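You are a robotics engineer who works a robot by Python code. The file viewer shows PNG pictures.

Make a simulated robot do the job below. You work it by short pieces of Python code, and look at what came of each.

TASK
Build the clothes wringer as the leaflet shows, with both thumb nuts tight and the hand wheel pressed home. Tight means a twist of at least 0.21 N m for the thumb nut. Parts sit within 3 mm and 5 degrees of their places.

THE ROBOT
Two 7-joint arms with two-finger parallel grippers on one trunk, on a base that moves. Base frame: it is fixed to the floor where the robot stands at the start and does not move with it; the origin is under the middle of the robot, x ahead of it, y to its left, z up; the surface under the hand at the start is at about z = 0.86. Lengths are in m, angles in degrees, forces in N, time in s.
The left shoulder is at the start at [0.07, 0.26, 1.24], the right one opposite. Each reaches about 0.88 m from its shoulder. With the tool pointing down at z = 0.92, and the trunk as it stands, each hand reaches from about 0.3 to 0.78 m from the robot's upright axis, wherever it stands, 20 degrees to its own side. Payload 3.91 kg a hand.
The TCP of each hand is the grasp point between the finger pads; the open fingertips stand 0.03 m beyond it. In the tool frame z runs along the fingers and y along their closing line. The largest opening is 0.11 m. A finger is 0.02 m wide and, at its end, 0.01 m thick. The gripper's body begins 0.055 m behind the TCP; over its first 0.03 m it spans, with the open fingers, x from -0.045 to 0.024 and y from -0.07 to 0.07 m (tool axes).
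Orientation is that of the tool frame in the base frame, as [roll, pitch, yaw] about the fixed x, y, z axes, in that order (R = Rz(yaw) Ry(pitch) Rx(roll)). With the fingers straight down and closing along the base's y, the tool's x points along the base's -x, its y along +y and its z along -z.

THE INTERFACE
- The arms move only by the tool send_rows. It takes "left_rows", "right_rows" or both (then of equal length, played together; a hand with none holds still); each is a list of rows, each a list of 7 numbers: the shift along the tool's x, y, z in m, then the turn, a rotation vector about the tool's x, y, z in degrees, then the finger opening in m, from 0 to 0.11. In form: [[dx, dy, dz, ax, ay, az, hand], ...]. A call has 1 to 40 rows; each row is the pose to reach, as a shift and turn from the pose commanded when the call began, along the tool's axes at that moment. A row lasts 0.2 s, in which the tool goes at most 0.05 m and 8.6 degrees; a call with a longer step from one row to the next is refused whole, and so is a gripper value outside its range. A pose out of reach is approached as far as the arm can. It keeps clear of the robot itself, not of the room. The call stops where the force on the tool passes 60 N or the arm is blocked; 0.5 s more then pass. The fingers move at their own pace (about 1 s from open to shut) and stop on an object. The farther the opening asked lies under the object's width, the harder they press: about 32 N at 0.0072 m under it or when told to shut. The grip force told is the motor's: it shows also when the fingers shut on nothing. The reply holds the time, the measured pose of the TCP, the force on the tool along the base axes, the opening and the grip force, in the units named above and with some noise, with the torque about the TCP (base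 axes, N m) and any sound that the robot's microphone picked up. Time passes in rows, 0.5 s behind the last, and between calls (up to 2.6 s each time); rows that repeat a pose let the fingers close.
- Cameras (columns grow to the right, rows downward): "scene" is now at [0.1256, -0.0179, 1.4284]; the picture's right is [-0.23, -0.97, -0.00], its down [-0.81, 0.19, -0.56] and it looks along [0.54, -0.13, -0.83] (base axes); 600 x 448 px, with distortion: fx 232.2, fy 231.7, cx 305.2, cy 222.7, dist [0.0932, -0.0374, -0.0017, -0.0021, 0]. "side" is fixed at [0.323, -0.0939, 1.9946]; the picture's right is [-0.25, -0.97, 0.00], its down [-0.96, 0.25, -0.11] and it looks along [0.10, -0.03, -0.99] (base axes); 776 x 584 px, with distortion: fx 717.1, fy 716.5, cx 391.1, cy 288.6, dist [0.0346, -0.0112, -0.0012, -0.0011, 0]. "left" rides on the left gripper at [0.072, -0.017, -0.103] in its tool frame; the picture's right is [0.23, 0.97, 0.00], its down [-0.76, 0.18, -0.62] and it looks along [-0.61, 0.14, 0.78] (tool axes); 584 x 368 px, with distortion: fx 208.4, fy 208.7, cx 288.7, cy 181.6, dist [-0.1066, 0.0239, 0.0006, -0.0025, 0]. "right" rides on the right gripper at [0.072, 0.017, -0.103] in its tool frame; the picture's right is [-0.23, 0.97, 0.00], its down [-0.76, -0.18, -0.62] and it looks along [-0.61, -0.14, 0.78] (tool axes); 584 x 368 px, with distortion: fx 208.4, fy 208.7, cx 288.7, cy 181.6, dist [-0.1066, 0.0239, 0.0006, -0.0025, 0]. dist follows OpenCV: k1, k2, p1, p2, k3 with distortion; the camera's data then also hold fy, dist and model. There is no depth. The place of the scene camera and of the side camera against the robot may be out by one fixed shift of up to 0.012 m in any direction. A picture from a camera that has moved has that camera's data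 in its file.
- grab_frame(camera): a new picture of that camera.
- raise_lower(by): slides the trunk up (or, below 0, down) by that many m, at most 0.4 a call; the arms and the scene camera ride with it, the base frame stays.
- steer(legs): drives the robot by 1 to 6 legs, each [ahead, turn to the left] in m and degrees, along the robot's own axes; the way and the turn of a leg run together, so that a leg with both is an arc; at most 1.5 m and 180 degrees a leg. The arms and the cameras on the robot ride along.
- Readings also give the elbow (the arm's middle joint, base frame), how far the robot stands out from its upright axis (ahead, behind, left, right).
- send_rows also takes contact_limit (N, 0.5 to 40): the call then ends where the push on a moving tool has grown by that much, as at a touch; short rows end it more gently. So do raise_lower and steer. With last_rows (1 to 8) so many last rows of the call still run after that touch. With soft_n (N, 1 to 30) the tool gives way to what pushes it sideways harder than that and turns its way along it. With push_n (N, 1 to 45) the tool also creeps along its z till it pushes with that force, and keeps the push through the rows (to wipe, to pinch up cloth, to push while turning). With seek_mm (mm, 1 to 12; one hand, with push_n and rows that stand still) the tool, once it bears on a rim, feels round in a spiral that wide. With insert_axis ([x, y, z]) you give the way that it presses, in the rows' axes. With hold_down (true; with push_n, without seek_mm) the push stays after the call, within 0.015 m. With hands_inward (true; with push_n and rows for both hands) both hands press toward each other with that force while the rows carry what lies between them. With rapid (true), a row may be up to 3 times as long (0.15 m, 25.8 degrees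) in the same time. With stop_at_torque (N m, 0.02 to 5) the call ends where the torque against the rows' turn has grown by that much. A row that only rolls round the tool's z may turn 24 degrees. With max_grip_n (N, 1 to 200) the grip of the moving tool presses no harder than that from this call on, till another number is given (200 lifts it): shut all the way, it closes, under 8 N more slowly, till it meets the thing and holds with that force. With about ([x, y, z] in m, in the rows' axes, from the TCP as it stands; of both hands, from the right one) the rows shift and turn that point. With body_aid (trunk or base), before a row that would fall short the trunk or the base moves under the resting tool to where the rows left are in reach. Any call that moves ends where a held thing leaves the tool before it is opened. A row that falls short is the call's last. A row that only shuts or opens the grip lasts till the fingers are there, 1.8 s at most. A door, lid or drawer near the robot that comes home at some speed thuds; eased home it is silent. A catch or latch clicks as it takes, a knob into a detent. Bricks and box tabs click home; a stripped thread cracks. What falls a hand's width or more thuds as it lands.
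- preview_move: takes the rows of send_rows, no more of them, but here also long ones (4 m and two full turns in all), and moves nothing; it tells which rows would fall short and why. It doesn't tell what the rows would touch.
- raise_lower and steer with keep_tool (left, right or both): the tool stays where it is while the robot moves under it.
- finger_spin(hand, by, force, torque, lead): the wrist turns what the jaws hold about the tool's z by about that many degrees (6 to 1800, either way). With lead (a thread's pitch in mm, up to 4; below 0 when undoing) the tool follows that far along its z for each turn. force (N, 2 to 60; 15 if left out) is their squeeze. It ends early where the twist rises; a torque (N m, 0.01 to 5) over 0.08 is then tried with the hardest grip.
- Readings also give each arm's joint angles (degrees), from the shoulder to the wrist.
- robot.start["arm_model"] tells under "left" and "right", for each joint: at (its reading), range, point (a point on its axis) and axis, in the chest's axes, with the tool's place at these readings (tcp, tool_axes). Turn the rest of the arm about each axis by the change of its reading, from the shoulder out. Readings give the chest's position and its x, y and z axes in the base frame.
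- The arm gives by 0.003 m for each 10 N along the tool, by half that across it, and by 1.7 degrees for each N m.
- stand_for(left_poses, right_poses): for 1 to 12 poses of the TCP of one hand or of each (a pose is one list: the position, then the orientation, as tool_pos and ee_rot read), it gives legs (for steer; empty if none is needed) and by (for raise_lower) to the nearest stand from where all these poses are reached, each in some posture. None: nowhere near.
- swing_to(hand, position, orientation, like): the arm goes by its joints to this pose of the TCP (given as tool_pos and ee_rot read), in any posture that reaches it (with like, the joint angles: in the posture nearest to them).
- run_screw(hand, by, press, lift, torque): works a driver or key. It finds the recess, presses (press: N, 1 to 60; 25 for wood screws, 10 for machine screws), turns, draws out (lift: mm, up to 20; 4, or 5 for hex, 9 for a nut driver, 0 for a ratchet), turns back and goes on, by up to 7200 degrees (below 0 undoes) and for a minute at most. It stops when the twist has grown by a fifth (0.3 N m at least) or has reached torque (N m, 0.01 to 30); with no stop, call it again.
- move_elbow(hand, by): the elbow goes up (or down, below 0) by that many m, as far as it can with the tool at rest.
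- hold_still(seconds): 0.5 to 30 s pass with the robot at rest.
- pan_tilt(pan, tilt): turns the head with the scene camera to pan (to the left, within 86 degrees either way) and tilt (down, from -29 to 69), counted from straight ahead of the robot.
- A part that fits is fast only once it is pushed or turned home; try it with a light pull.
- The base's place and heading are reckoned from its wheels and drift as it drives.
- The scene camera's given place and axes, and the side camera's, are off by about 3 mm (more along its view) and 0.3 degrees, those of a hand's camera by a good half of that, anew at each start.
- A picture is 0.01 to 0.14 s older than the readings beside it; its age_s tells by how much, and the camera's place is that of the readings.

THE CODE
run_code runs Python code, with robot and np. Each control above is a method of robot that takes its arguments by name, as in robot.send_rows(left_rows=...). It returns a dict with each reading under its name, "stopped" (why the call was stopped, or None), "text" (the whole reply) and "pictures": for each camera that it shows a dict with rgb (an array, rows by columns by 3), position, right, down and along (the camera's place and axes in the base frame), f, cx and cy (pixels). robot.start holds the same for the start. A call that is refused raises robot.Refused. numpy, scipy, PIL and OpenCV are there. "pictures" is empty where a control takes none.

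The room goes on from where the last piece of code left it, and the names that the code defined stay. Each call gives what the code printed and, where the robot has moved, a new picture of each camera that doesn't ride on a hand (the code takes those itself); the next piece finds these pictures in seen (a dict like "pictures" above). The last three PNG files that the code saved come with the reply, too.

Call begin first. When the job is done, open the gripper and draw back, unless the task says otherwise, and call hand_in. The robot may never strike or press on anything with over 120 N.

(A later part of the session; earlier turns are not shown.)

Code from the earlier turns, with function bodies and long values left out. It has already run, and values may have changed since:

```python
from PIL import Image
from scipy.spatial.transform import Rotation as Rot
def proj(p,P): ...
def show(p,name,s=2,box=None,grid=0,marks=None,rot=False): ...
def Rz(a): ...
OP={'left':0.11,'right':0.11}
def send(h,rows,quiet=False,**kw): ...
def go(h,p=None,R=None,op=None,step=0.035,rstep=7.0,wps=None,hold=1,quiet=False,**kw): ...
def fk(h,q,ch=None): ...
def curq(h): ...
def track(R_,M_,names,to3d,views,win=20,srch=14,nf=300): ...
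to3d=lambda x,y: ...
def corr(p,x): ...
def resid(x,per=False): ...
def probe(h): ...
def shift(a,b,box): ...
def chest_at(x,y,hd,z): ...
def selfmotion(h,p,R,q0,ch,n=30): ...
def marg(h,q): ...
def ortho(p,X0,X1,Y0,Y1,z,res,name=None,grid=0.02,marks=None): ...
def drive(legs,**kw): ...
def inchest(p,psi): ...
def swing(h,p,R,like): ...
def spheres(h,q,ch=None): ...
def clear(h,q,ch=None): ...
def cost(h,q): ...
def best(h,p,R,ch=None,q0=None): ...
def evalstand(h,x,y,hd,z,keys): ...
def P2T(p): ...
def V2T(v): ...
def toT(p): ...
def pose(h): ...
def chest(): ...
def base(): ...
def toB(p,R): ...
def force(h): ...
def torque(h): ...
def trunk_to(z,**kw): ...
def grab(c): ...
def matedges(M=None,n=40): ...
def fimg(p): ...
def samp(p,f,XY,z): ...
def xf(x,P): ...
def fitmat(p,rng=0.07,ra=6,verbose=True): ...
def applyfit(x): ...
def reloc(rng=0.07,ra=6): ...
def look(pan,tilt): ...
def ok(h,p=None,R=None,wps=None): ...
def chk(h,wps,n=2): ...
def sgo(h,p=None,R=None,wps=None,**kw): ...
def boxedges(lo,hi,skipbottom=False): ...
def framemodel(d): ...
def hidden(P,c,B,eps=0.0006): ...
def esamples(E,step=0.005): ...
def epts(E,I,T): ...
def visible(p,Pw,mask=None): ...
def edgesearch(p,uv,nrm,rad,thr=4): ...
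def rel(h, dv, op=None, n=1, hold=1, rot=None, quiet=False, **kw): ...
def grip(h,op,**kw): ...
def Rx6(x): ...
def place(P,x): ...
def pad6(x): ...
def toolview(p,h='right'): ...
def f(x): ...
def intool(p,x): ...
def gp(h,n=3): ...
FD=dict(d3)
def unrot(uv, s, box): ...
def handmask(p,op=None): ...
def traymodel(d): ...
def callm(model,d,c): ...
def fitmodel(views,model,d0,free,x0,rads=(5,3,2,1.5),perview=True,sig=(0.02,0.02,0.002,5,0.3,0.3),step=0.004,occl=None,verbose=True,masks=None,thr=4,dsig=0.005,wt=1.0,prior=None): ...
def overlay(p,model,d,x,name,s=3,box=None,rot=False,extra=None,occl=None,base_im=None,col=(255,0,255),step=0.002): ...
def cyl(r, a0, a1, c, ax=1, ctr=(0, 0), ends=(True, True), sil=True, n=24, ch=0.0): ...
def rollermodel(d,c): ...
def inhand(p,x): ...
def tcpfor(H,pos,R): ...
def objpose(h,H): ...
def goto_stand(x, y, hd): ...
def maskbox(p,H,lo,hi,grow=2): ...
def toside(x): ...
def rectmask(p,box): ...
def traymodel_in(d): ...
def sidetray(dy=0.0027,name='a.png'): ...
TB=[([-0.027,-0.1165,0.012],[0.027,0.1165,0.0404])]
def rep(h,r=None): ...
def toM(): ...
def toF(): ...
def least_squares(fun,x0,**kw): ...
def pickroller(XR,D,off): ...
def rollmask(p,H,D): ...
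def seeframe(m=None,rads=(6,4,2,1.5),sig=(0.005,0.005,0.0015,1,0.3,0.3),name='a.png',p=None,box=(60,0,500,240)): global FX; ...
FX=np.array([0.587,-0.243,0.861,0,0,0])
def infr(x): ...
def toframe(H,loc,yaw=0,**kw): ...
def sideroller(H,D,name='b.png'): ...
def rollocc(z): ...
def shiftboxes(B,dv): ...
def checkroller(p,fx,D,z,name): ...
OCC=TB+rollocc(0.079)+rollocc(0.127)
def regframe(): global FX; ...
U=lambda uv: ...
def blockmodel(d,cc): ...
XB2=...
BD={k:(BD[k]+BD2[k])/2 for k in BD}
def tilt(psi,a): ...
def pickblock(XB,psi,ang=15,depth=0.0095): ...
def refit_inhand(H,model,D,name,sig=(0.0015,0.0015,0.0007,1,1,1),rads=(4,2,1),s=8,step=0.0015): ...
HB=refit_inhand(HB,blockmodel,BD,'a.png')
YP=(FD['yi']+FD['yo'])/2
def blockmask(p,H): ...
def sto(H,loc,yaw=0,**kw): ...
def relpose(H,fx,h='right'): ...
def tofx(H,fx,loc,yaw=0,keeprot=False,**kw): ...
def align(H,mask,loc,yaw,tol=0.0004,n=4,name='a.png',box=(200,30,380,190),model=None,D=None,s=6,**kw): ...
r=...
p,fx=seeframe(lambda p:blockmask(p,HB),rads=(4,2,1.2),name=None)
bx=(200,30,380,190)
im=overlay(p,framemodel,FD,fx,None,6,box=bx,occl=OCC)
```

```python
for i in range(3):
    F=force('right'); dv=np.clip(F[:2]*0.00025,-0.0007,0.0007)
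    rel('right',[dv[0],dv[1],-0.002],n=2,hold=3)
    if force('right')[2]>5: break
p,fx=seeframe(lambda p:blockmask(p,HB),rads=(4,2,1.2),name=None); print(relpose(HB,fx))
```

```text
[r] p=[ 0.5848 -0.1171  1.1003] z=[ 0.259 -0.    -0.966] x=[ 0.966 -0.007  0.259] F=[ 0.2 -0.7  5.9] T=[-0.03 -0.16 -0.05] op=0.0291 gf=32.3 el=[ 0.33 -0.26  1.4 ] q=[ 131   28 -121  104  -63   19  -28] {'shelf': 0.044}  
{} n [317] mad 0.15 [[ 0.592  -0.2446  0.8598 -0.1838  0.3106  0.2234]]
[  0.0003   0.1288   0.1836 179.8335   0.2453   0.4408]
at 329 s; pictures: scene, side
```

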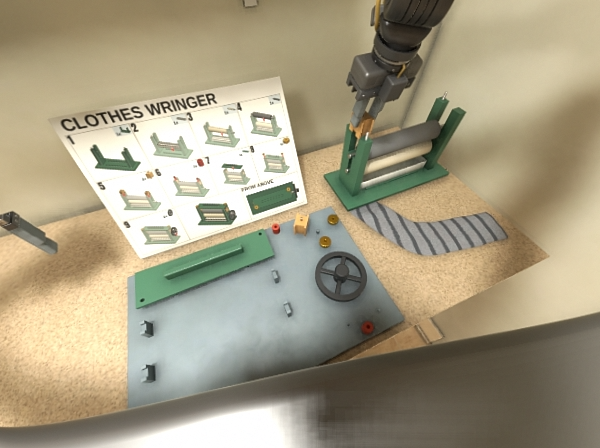

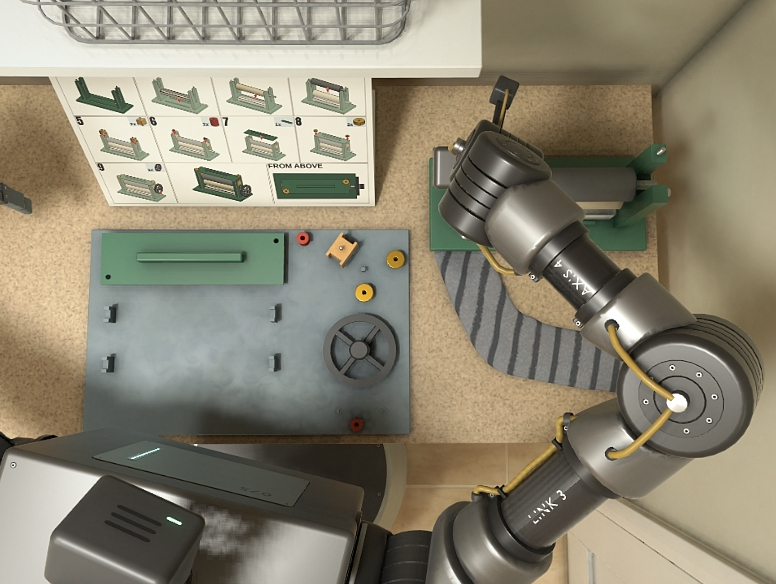

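```python
rel('right',[0,0,0.003],n=1,hold=2)
rel('right',[-0.001,0,0],n=1,hold=2)
p,fx=seeframe(lambda p:blockmask(p,HB),rads=(4,2,1.2),name=None); print(relpose(HB,fx))
r=rel('right',[0,0,-0.01],n=5,hold=1,contact_limit=4)
p,fx=seeframe(lambda p:blockmask(p,HB),rads=(4,2,1.2),name=None); print(relpose(HB,fx))
```

```text
[r] p=[ 0.5851 -0.1172  1.1009] z=[ 0.255  0.006 -0.967] x=[ 0.967 -0.004  0.255] F=[-0.2 -0.1 -0.1] T=[-0.01  0.02 -0.03] op=0.0291 gf=31.6 el=[ 0.32 -0.26  1.39] q=[ 131   28 -121  104  -63   19  -29] {'shelf': 0.042}  
[r] p=[ 0.5858 -0.1158  1.1005] z=[ 0.256  0.006 -0.967] x=[ 0.967 -0.009  0.255] F=[-0.5 -0.  -0.5] T=[ 0.01  0.01 -0.02] op=0.0291 gf=32.0 el=[ 0.33 -0.26  1.4 ] q=[ 131   28 -121  104  -63   19  -28] {'shelf': 0.043}  
{} n [307] mad 0.15 [[ 0.5941 -0.2417  0.8592 -0.2133  0.3686  0.1353]]
[ -0.0008   0.1278   0.1842 179.866   -0.0835   0.1536]
[r] p=[ 0.5857 -0.1156  1.1005] z=[ 0.257  0.003 -0.966] x=[ 0.966 -0.007  0.257] F=[0.7 0.3 0.2] T=[-0.02 -0.01  0.01] op=0.0291 gf=31.9 el=[ 0.33 -0.26  1.4 ] q=[ 131   28 -121  104  -63   19  -28] {'shelf': 0.043} STOP:stopped in row 3 (right hand): the force on the tool changed by as much as was asked; the commanded pose now l 
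{} n [313] mad 0.15 [[ 0.5945 -0.2425  0.8596 -0.1687  0.3143  0.0359]]
[ -0.0008   0.1284   0.184  179.8706   0.0561   0.1535]
at 331 s; pictures: scene, side
```

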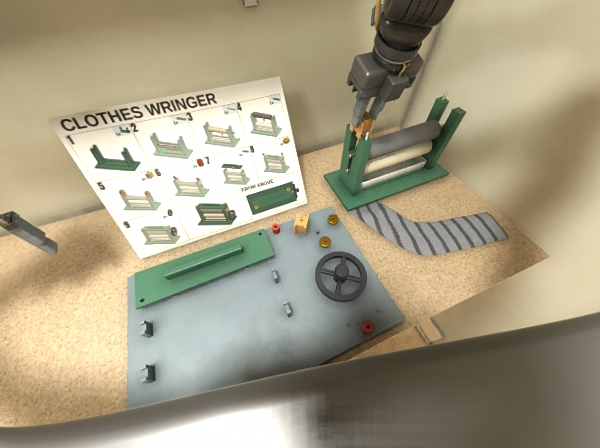

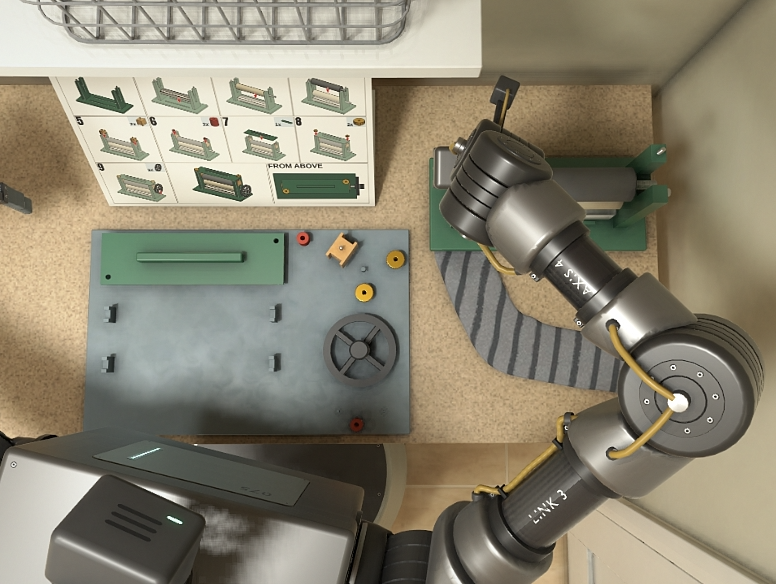

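```python
rel('right',[0.0004,0.0009,0.0025],n=1,hold=2)
p,fx,e=align(HB,lambda p:blockmask(p,HB),[-0.0003,YP,0.1855],180,model=blockmodel,D=BD,tol=0.0003,box=(245,75,320,150),s=12)
show(p,'b.png',12,(245,75,320,150),rot=True)
```

```text
[r] p=[ 0.5856 -0.1158  1.1034] z=[ 0.257  0.004 -0.966] x=[ 0.966 -0.006  0.257] F=[-0.7 -0.3 -0.2] T=[ 0.04 -0.01  0.03] op=0.0291 gf=32.3 el=[ 0.33 -0.25  1.4 ] q=[ 131   28 -121  104  -63   20  -29] {'shelf': 0.041}  
{} n [318] mad 0.15 [[ 0.5938 -0.2439  0.86   -0.0924  0.3632  0.0486]]
  err mm [0.24 0.52 0.85] ang [-0.11  0.1   0.17]
{} n [318] mad 0.15 [[ 0.5953 -0.2445  0.8602 -0.086   0.3808  0.0242]]
  err mm [-0.59  0.29 -0.07] ang [-0.11  0.12  0.14]
{} n [315] mad 0.13 [[ 0.5942 -0.2432  0.8597 -0.1772  0.3627  0.0942]]
  err mm [ 0.52 -0.25 -0.24] ang [-0.12  0.1   0.11]
{} n [319] mad 0.14 [[ 0.5945 -0.2439  0.8597 -0.1555  0.3682  0.0323]]
  err mm [-0.21  0.48  0.32] ang [-0.14  0.11  0.15]
at 334 s; pictures: scene, side, a.png, b.png
```

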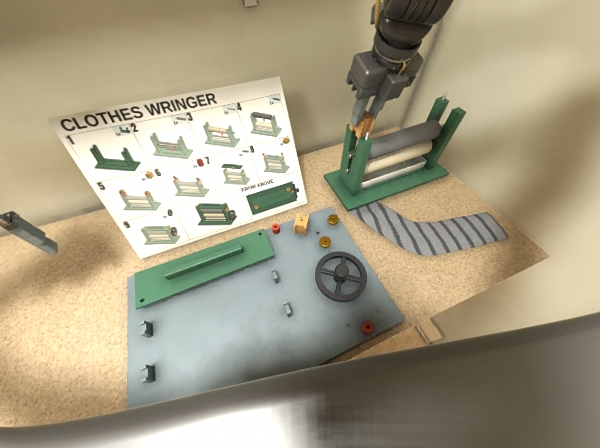

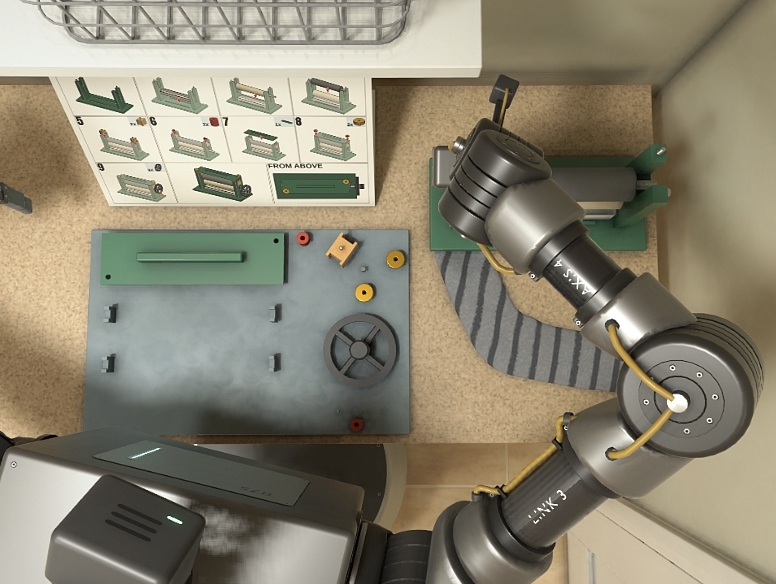

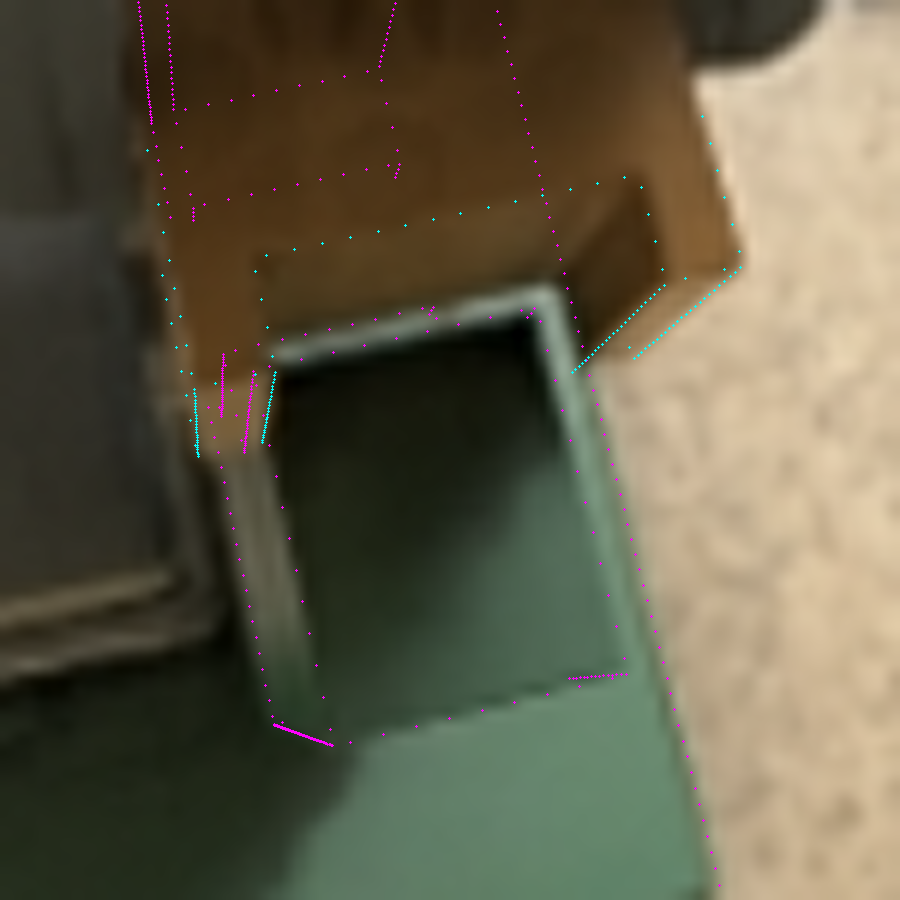

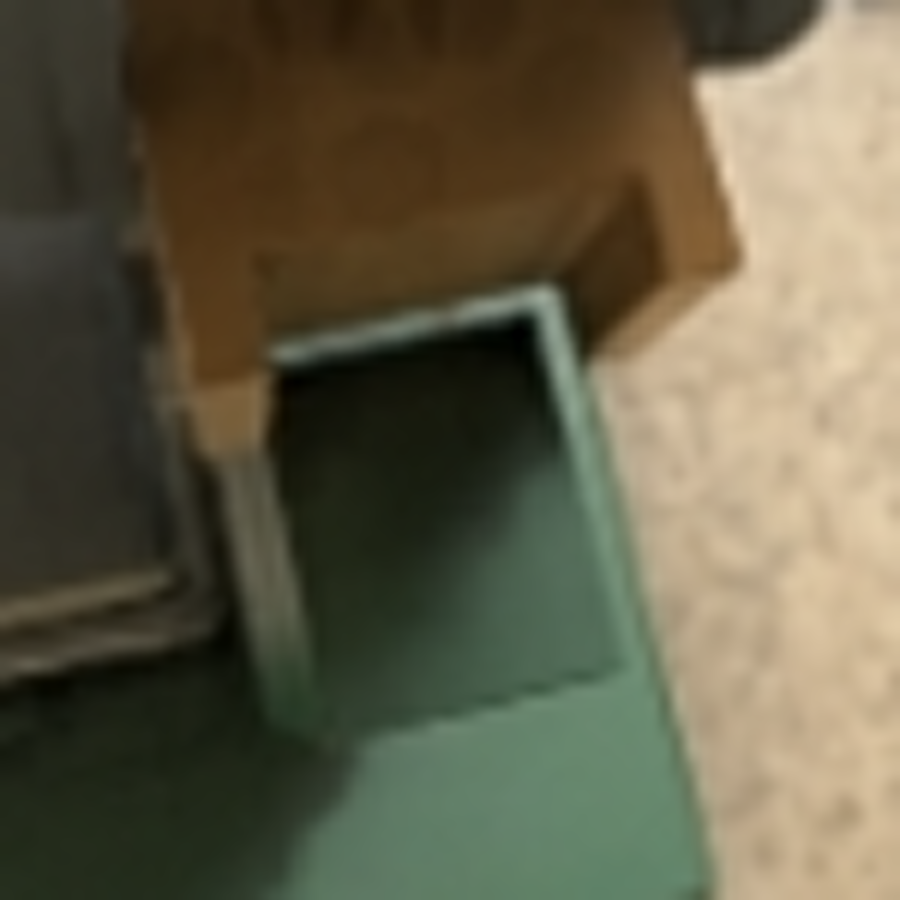

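```python
def seek(h,mm,push,axis=(0,0,-1),nrows=5,**kw):
    R=pose(h)[1]; ax=[float(v) for v in R.T@np.array(axis,float)]
    return send(h,[[0,0,0,0,0,0,OP[h]]]*nrows,seek_mm=mm,push_n=push,insert_axis=ax,**kw)
rel('right',[0.0002,-0.0006,-0.001],n=1,hold=2)
r=seek('right',2,5)
p,fx=seeframe(lambda p:blockmask(p,HB),rads=(4,2,1.2),name=None); print(relpose(HB,fx))
bx=(200,30,380,190); im=overlay(p,framemodel,FD,fx,None,6,box=bx,occl=OCC); overlay(p,blockmodel,BD,objpose('right',HB),'a.png',6,box=bx,base_im=im,col=(0,255,255),rot=True);
```

```text
[r] p=[ 0.5846 -0.1165  1.1013] z=[ 0.255  0.004 -0.967] x=[ 0.967 -0.006  0.255] F=[ 0.4  0.  -0.9] T=[ 0.01 -0.02 -0.03] op=0.0291 gf=32.4 el=[ 0.32 -0.25  1.4 ] q=[ 131   28 -121  104  -63   19  -28] {'shelf': 0.043}  
[r] p=[ 0.586  -0.1162  1.0435] z=[ 0.252  0.005 -0.968] x=[ 0.968 -0.009  0.252] F=[-1.5 -0.2 -0.7] T=[0.03 0.09 0.  ] op=0.0291 gf=32.2 el=[ 0.34 -0.27  1.36] q=[ 124   28 -122  106  -61   12  -27]  STOP:stopped in row 5 (right hand): it sank and bears again, or is held from two sides; the commanded pose is now t the right tool went since the first touch: [0.0014, -0.0004, -0.0589]
{} n [239] mad 0.14 [[ 0.5932 -0.2445  0.8615 -0.1399  0.2851  0.2343]]
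[  0.0002   0.1295   0.1252 179.766   -0.0715   0.0526]
at 344 s; pictures: scene, side, a.png
```

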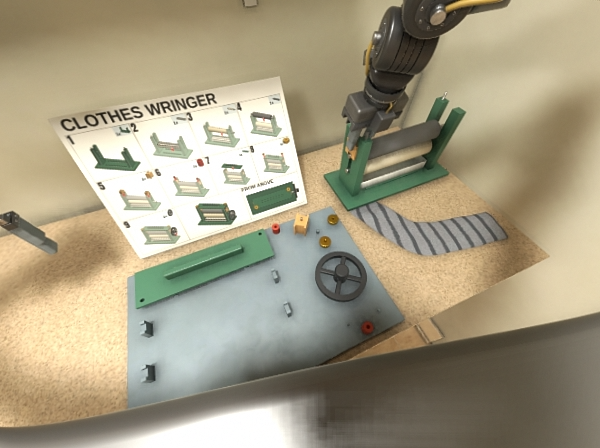

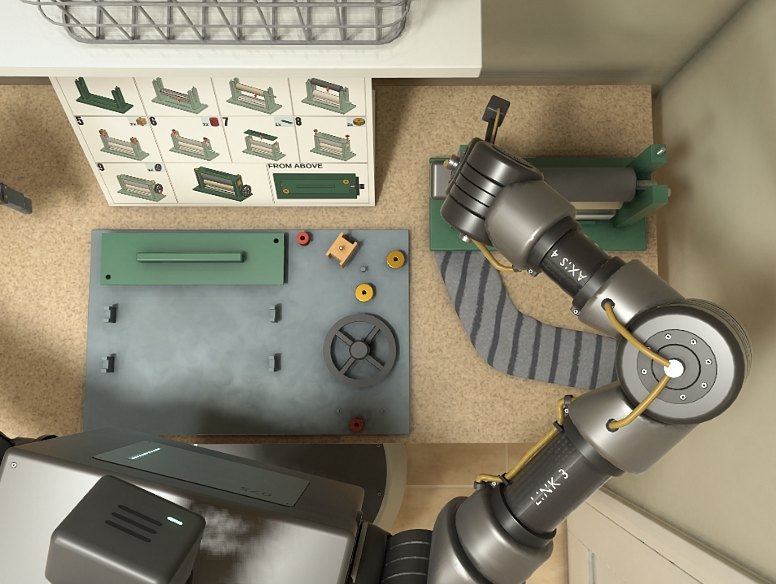

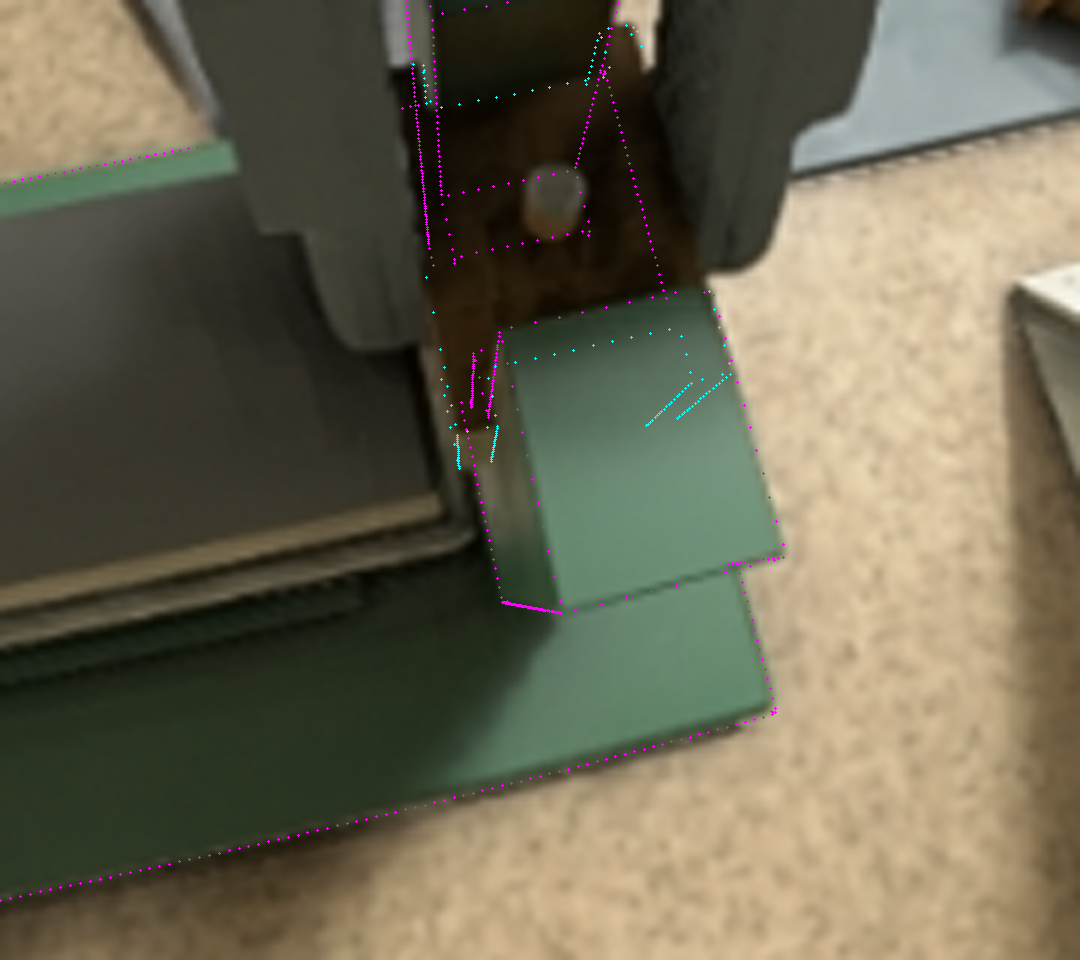

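```python
grip('right',0.045)
rel('right',[0,0,0.055],n=4,hold=0,contact_limit=5)
sgo('right',[0.57,-0.17,1.11],tilt(175,15),op=0.06,hold=2)
def blockocc(sg): return [([-0.0212,sg*YP-0.0151,0.127],[0.0212,sg*YP+0.0151,0.164])]
OCC=TB+rollocc(0.079)+rollocc(0.127)+blockocc(1)
p,fx=seeframe(name=None)
def checkpart(p,fx,model,D,loc,name,yaw=0,sig=(0.002,0.002,0.003,1,1,1),s=6,occ=None,box=None):
    xr=np.r_[place(loc,fx),fx[3]+yaw,fx[4:]]; oc=shiftboxes(framemodel(FD)[1]+rollocc(0.127)+(occ or []),-np.array(loc))
    d,X=fitmodel([p],model,D,[],xr,rads=(3,2,1),sig=sig,occl=oc,step=0.0015,verbose=False)
    print('part in frame',Rx6(fx).T@(X[0][:3]-fx[:3]),X[0][3:]-xr[3:])
    c=proj(p,place(np.array(loc)+[0,0,0.02],fx))[0]; bx=box or (max(c[0]-70,0),max(c[1]-60,0),c[0]+70,c[1]+60)
    overlay(p,model,D,X[0],name,s,box=bx,rot=True,col=(0,255,255),step=0.0015,occl=oc); return X[0]
checkpart(p,fx,blockmodel,BD,[0,YP,0.1255],'a.png');
```

```text
[r] p=[ 0.5863 -0.1161  1.0433] z=[ 0.252  0.005 -0.968] x=[ 0.968 -0.009  0.252] F=[-1.  -0.2 -0.1] T=[ 0.01 -0.02  0.02] op=0.0455 gf=0.0 el=[ 0.34 -0.27  1.36] q=[ 124   28 -122  106  -61   12  -27]   
[r] p=[ 0.5869 -0.1174  1.0956] z=[ 0.252  0.005 -0.968] x=[ 0.968 -0.009  0.252] F=[-0.   0.4 -0.1] T=[-0.    0.01  0.  ] op=0.0455 gf=0.0 el=[ 0.33 -0.26  1.39] q=[ 129   28 -119  104  -64   18  -29] {'shelf': 0.045}  
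[r] p=[ 0.5709 -0.1693  1.1093] z=[ 0.263 -0.019 -0.965] x=[ 0.961 -0.083  0.264] F=[-0.5 -0.6 -0.1] T=[-0.02  0.03  0.02] op=0.0599 gf=0.0 el=[ 0.29 -0.29  1.39] q=[ 133   34 -122  105  -66   18  -30]   
{} n [453] mad 0.19 [[ 0.5943 -0.2434  0.8592 -0.0467  0.3344  0.1996]]
part in frame [0.0011 0.1291 0.1269] [ 0.1265 -0.251  -0.9966]
at 349 s; pictures: scene, side, a.png
```

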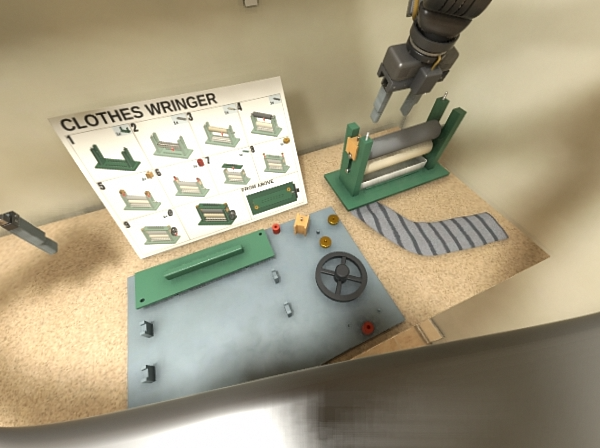

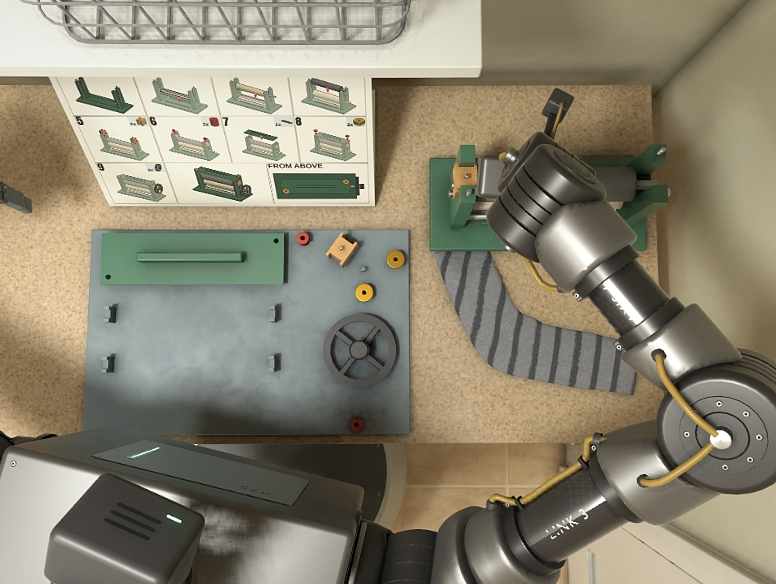

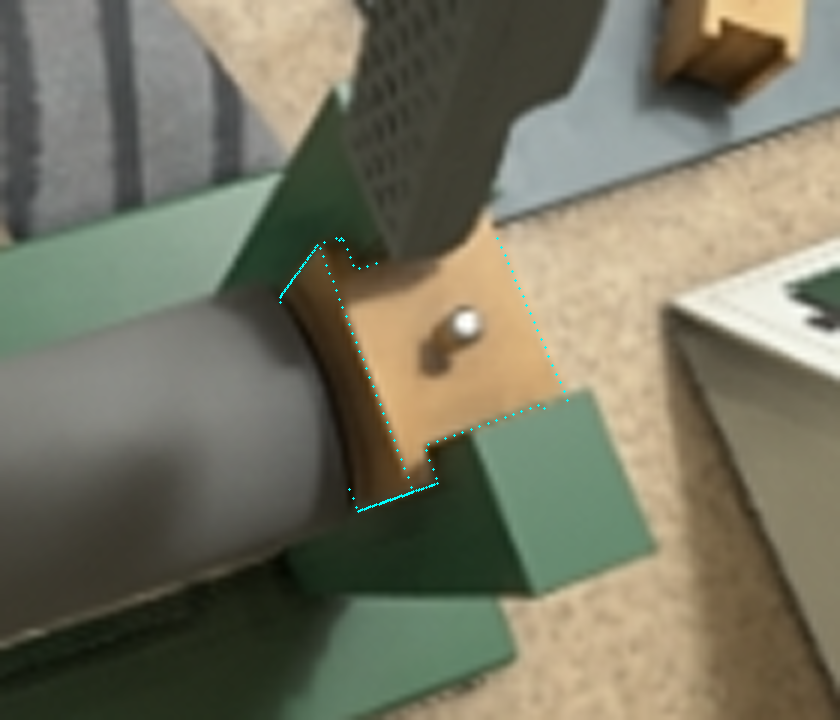

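```python
sgo('right',wps=[([0.50,-0.13,1.11],tilt(150,15)),([0.49,0.0,1.04],tilt(145,15))])
HB=pickblock(XB2.mean(0),180)
HB=refit_inhand(HB,blockmodel,BD,'a.png')
print(HB[1])
```

```text
[r] p=[ 0.4879 -0.0016  1.043 ] z=[ 0.211 -0.156 -0.965] x=[ 0.792 -0.551  0.262] F=[ 0.7 -0.3  0.1] T=[ 0.02 -0.01  0.01] op=0.0599 gf=0.1 el=[ 0.38 -0.17  1.4 ] q=[ 128   12 -112  127  -68   11   42]   
[r] p=[0.5125 0.071  0.9633] z=[ 0.214 -0.152 -0.965] x=[ 0.79  -0.554  0.262] F=[-0.1  0.1  0.3] T=[-0.02 -0.03  0.02] op=0.0483 gf=0.0 el=[ 0.44 -0.09  1.34] q=[ 117   -1 -115  118  -66    2   46]   
{} n [168] mad 0.2 [[  0.5175   0.0631   0.8676 -35.1601  -0.0649  -0.0174]]
[r] p=[0.5104 0.0666 0.9256] z=[ 0.208 -0.148 -0.967] x=[ 0.788 -0.561  0.255] F=[-0.4  0.2  0.5] T=[ 0.   -0.01  0.04] op=0.0483 gf=0.1 el=[ 0.45 -0.09  1.31] q=[ 112   -2 -118  117  -66   -2   46]   
[r] p=[0.5107 0.0666 0.9255] z=[ 0.207 -0.143 -0.968] x=[ 0.788 -0.561  0.252] F=[-0.1  0.2  0.8] T=[0.02 0.01 0.02] op=0.029 gf=31.7 el=[ 0.45 -0.09  1.31] q=[ 112   -2 -118  117  -66   -2   46]   
[r] p=[0.5111 0.067  0.9664] z=[ 0.207 -0.143 -0.968] x=[ 0.788 -0.561  0.252] F=[ 0.2  0.3 -0.2] T=[0.02 0.04 0.  ] op=0.029 gf=31.9 el=[ 0.44 -0.1   1.35] q=[ 118    0 -115  118  -66    3   46]   
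{} n [163] mad 0.13 [[  0.5173   0.063    0.9083 -35.3029   0.1896  -0.1115]]
in hand [-0.0075 -0.0001  0.0581] change [-0.0006 -0.0005 -0.0003 -0.1428  0.1896 -0.1115]
[[ 0.9682 -0.0015  0.2502]
 [-0.0016 -1.     -0.0001]
 [ 0.2502 -0.0003 -0.9682]]
at 357 s; pictures: scene, side, a.png
```

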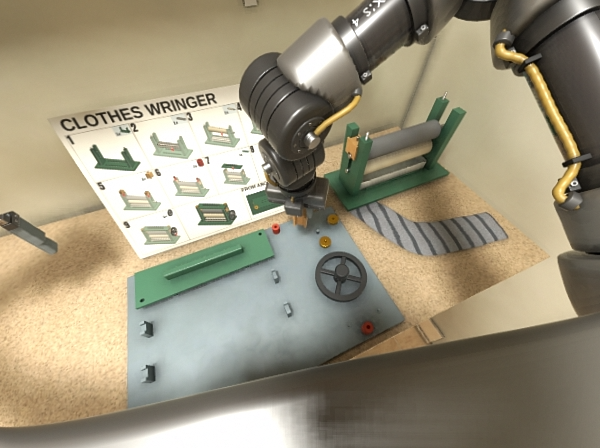

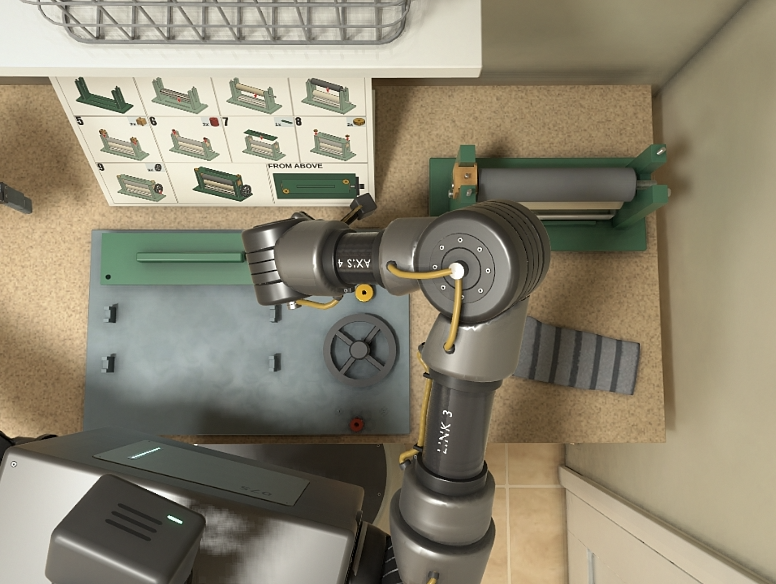

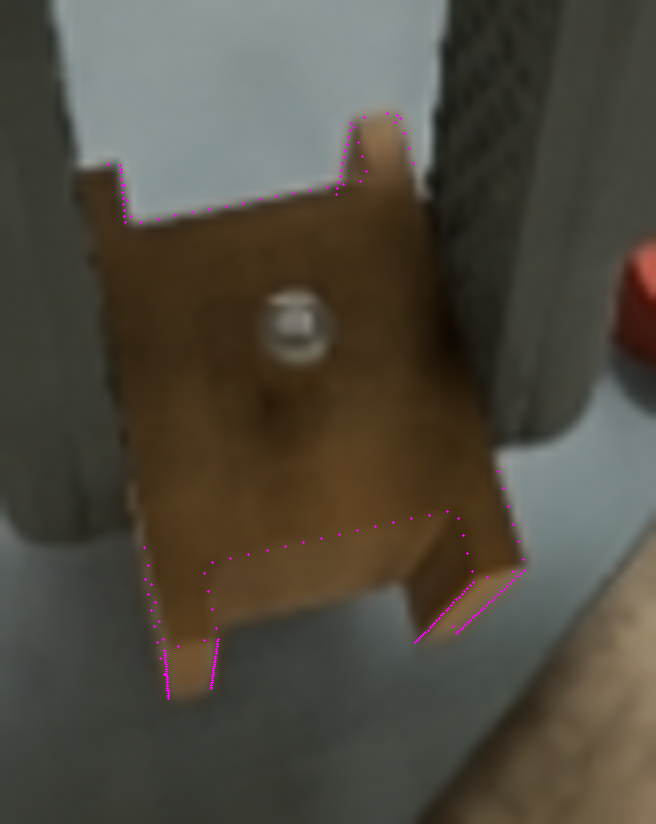

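```python
def chk(h,wps,n=2):
    q=curq(h); pa,Ra=pose(h); worst={}; ew=9
    for pb,Rb in wps:
        pb=pa if pb is None else np.array(pb,float); Rb=Ra if Rb is None else Rb
        for t in np.linspace(0,1,n+1)[1:]:
            R=Ra@Rot.from_rotvec(Rot.from_matrix(Ra.T@Rb).as_rotvec()*t).as_matrix()
            b,sm=best(h,pa+(pb-pa)*t,R,None,q)
            if b is None: print('no ik'); return False
            q=b; ew=min(ew,min(fk(h,s)[2][3][1] for s in sm)-0.075+0.488)
            for k,v in clear(h,b).items(): worst[k]=min(worst.get(k,9),v)
        pa,Ra=pb,Rb
    good=worst['wall']>0.015 and ew>0.025 and worst['shelf']>0.015 and worst['basket']>0.02 and worst['back']>0.01
    if not good: print('clearance',worst,'elbow-wall',round(ew,3))
    return good
sgo('right',wps=[([0.48,0.0,1.06],None),([0.48,-0.11,1.13],tilt(160,15))])
sto(HB,[-0.02,-0.02,0.215],0)
sto(HB,[0,-0.085,0.197],0,hold=2)
p,fx=seeframe(lambda p:blockmask(p,HB),rads=(8,5,3,1.5),name='b.png'); print(relpose(HB,fx))
assert chk('right',[tcpfor(HB,place([0,-YP,0.192],fx),Rx6(fx))])
tofx(HB,fx,[0,-YP,0.192],0,hold=2,contact_limit=4)
p,fx,e=align(HB,lambda p:blockmask(p,HB),[0,-YP,0.187],0,model=blockmodel,D=BD,box=(235,65,330,160),s=10)
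```

```text
[r] p=[ 0.4776 -0.1104  1.1266] z=[ 0.243 -0.085 -0.966] x=[ 0.908 -0.331  0.257] F=[0.7 0.3 0.3] T=[ 0.    0.02 -0.02] op=0.029 gf=31.9 el=[ 0.27 -0.28  1.42] q=[ 139   34 -114  127  -71   20    6]   
[r] p=[ 0.5682 -0.265   1.1338] z=[ 0.252 -0.006 -0.968] x=[ 0.968 -0.002  0.252] F=[0.2 0.6 0.5] T=[-0.01 -0.01  0.02] op=0.029 gf=31.6 el=[ 0.27 -0.31  1.38] q=[ 134   40 -126   92  -71   24  -54]   
[r] p=[ 0.5868 -0.3262  1.1156] z=[ 0.255 -0.001 -0.967] x=[ 0.967 -0.002  0.255] F=[-0.1  0.3  0. ] T=[-0.05  0.02 -0.04] op=0.029 gf=32.0 el=[ 0.28 -0.32  1.36] q=[ 130   40 -130   79  -69   26  -67]   
{} n [387] mad 0.23 [[ 0.5925 -0.2425  0.8602  0.0179  0.1119 -0.0273]]
[ 0.002  -0.0832  0.1975 -0.0712 -0.1161 -0.2839]
[r] p=[ 0.5859 -0.3727  1.1084] z=[ 0.245  0.006 -0.969] x=[0.969 0.004 0.245] F=[0.1 0.3 0.5] T=[ 0.02 -0.    0.  ] op=0.029 gf=31.9 el=[ 0.28 -0.32  1.36] q=[ 129   41 -134   71  -69   30  -76] {'wall': 0.03}  
{} n [342] mad 0.21 [[ 0.5936 -0.2428  0.8607  0.5339  0.0582  0.1398]]
  err mm [-2.37 -0.07  2.63] ang [-0.11  0.23  0.15]
{} n [334] mad 0.2 [[ 0.5934 -0.2427  0.8594  0.5804  0.0243  0.1597]]
  err mm [-0.26  0.81  0.93] ang [-0.16  0.26  0.13]
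{} n [332] mad 0.21 [[ 0.5949 -0.2439  0.8598  0.6221  0.0479  0.1604]]
  err mm [ 0.11 -0.67  0.76] ang [-0.2   0.24  0.13]
{} n [330] mad 0.24 [[ 0.5947 -0.244   0.8597  0.6277  0.0391  0.1737]]
  err mm [ 0.19 -0.62  0.56] ang [-0.21  0.25  0.11]
at 367 s; pictures: scene, side, b.png, a.png
```

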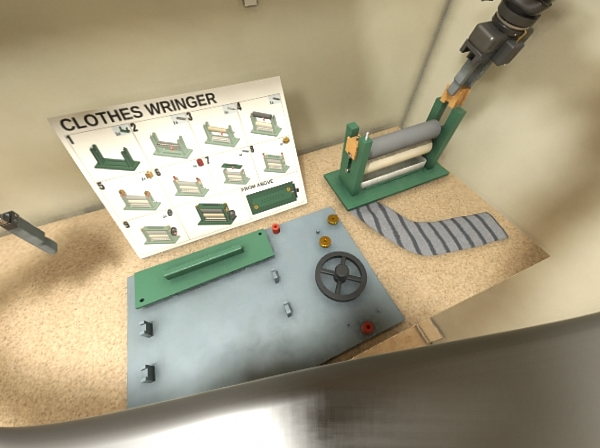

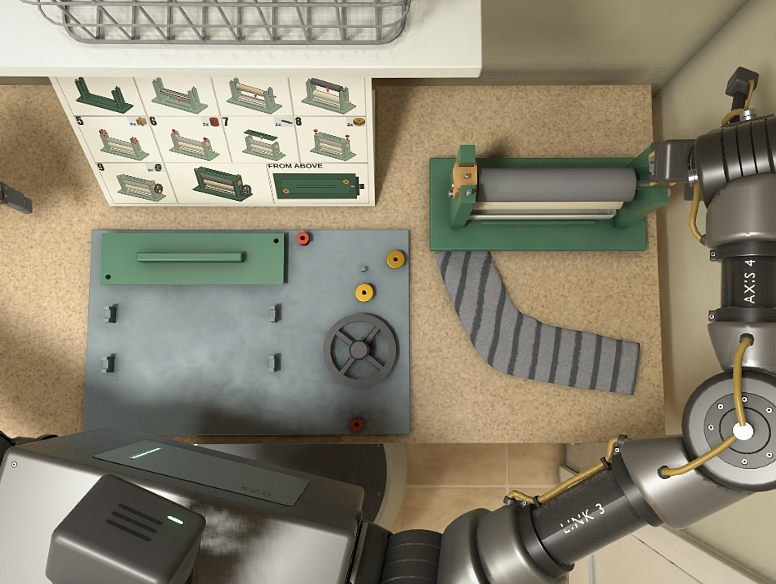

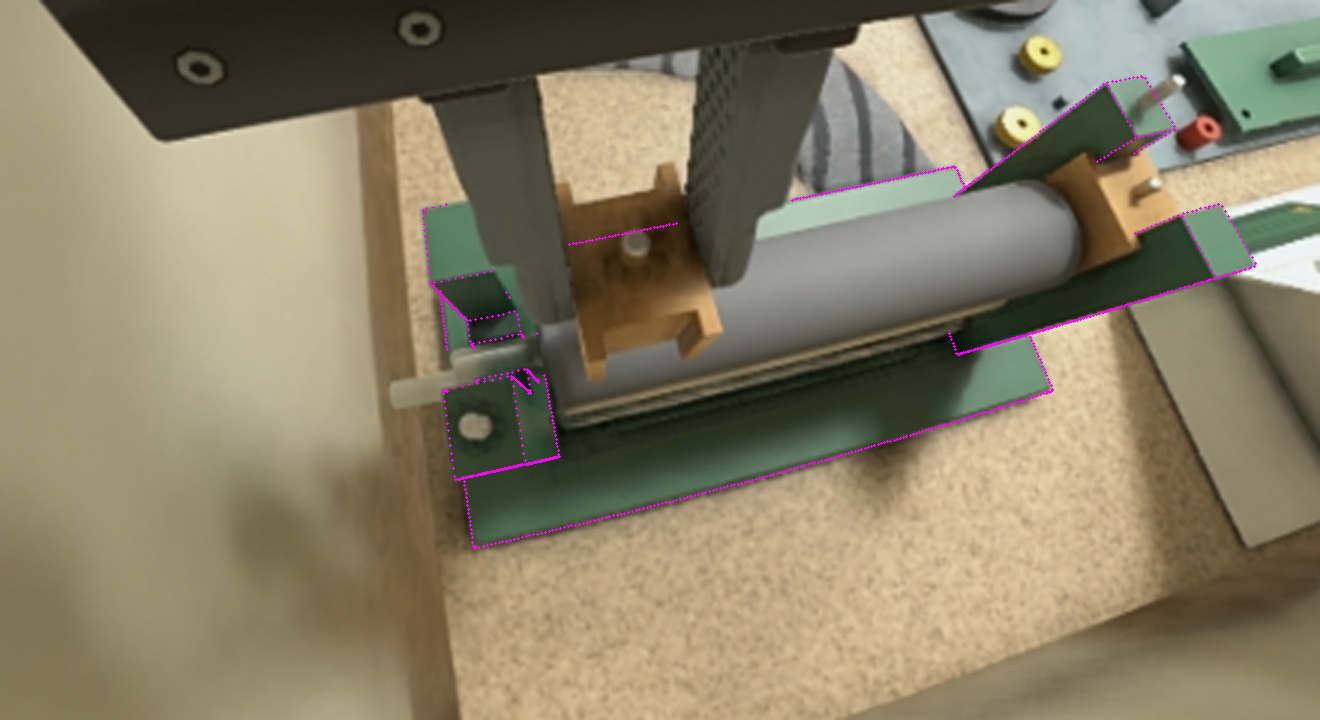

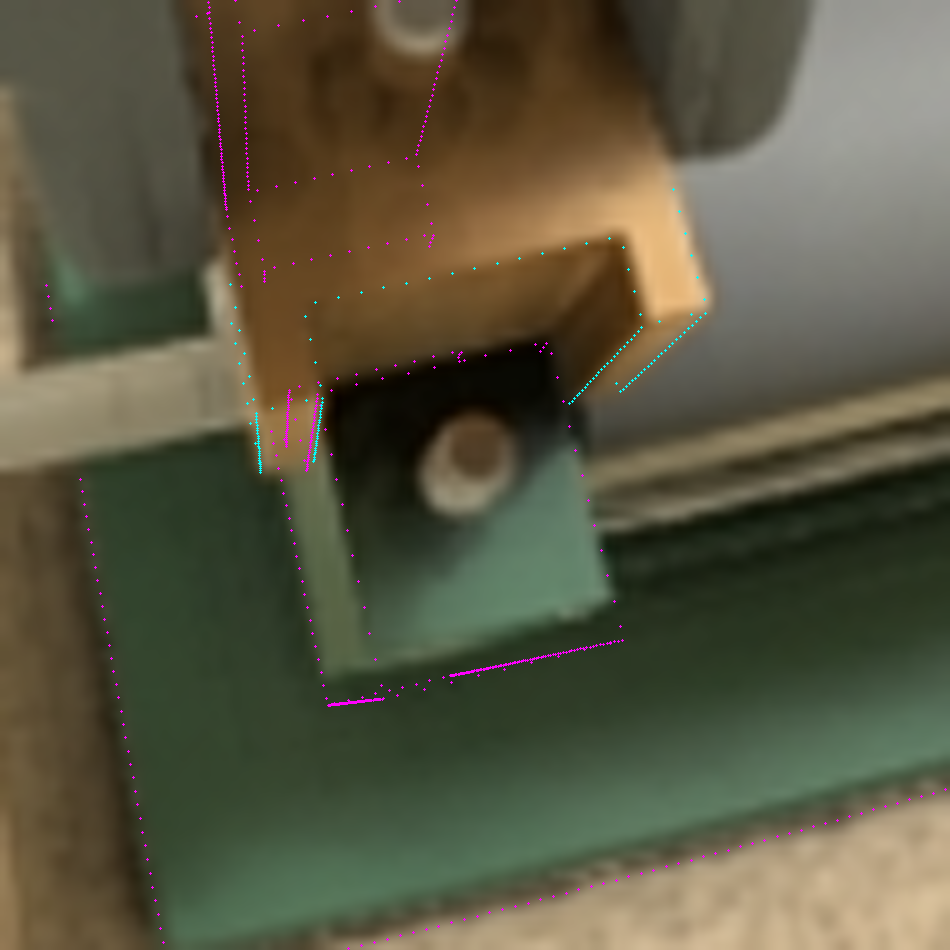

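```python
FX=np.array([0.5932,-0.2440,0.8597,0.0,0,0])
p,fx=seeframe(lambda p:blockmask(p,HB),rads=(3,2,1.2),name='b.png',sig=(0.003,0.003,0.0015,0.3,0.3,0.3)); print(relpose(HB,fx))
bx=(235,65,330,160); overlay(p,framemodel,FD,fx,'a.png',10,box=bx,occl=OCC,rot=True);
```

```text
{} n [316] mad 0.22 [[ 0.5945 -0.244   0.8598  0.5114  0.0293  0.1529]]
[ 0.0007 -0.1299  0.1875 -0.0904  0.2585  0.1353]
at 367 s; pictures: b.png, a.png
```

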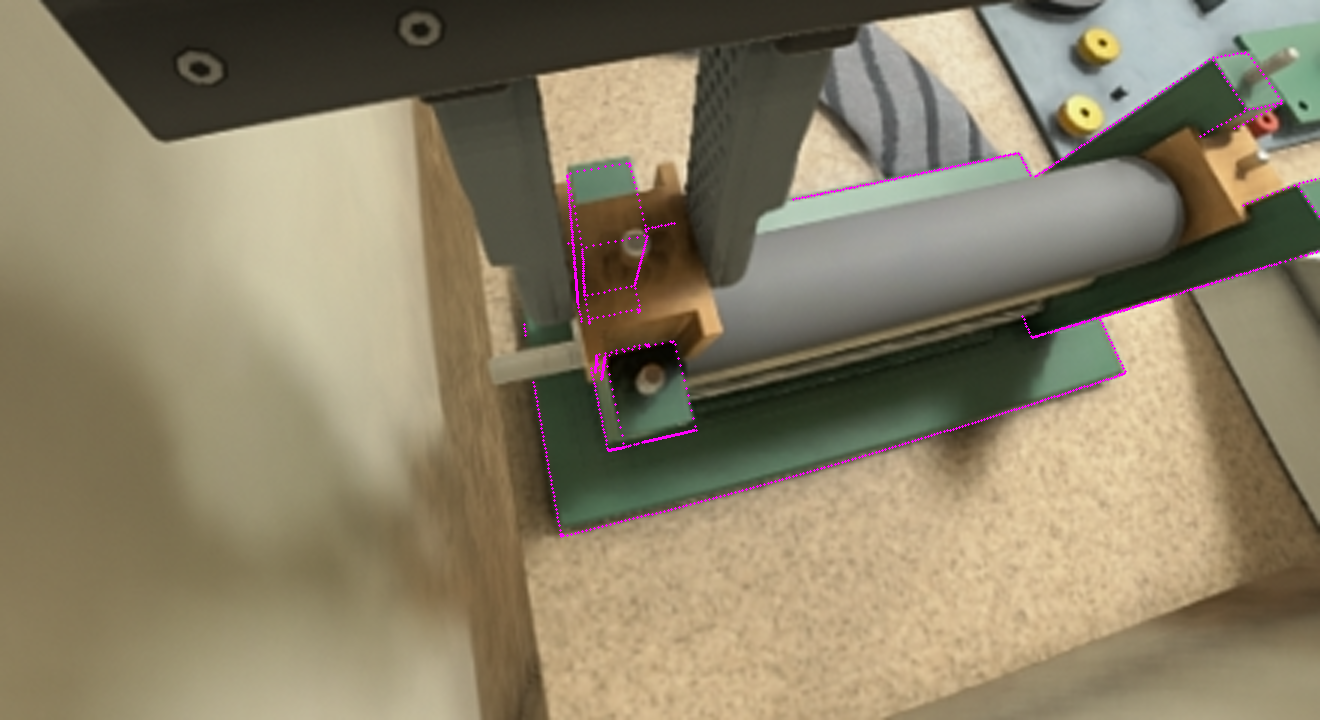

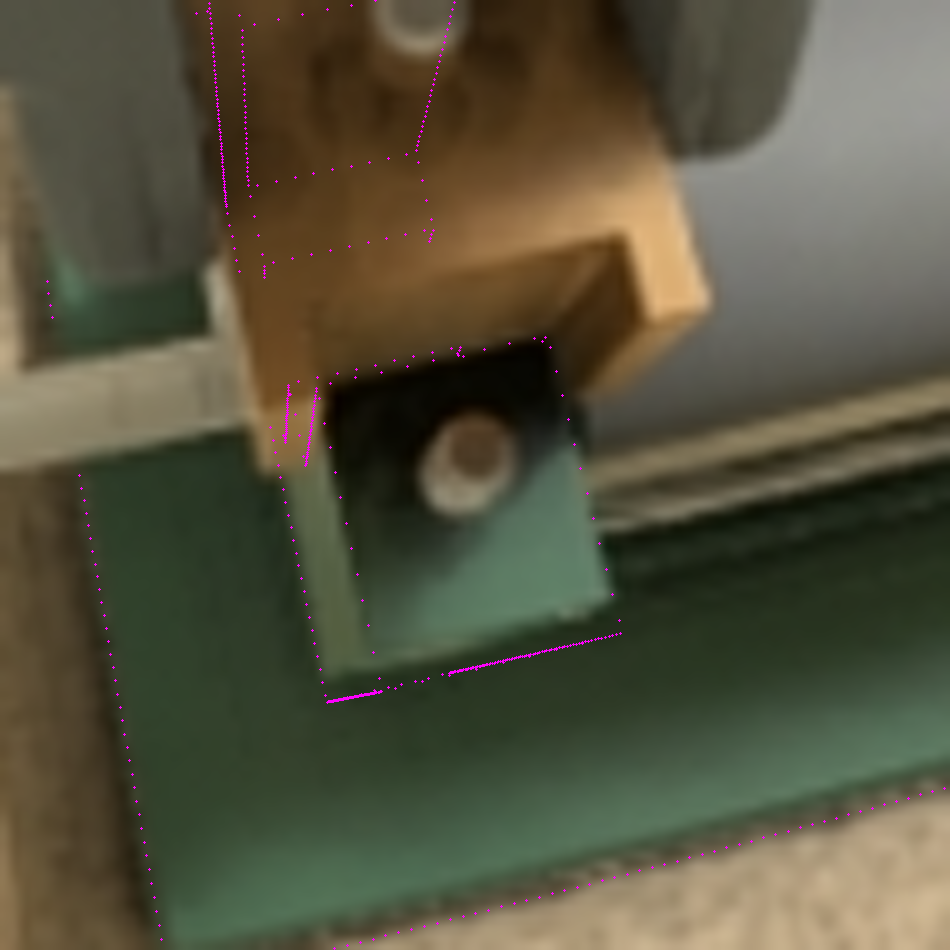

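```python
def topmodel(sg):
    def m(d):
        E=[]
        for x0,x1 in ((d['w1'],d['pw']),(-d['pw'],-d['w1'])):
            c=[(x0,d['yi']),(x1,d['yi']),(x1,d['yo']),(x0,d['yo'])]
            for i in range(4): E.append((np.array([c[i][0],sg*c[i][1],d['H']]),np.array([c[(i+1)%4][0],sg*c[(i+1)%4][1],d['H']])))
        return E,[]
    return m
def seetop(sg,fx,mask,rads=(5,3,1.5,1),name='a.png',box=(235,60,330,200),s=7,p=None,sig=(0.004,0.004,0.0007,0.02,0.02,0.02)):
    p=gp('right',4) if p is None else p
    d,X=fitmodel([p],topmodel(sg),FD,[],fx,rads=rads,masks=[mask(p)],sig=sig,step=0.001,verbose=False)
    if name: overlay(p,topmodel(sg),FD,X[0],name,s,box=box,rot=True,step=0.001)
    return p,X[0]
fx0=np.array([0.5932,-0.2440,0.8597,0.0,0,0])
p,fx=seetop(-1,fx0,lambda p:blockmask(p,HB)); print(fx,relpose(HB,fx))
```

```text
[ 0.5941 -0.244   0.8599  0.0001 -0.0003  0.    ] [ 0.0028 -0.13    0.1873  0.4202  0.2878  0.2882]
at 367 s; pictures: a.png
```

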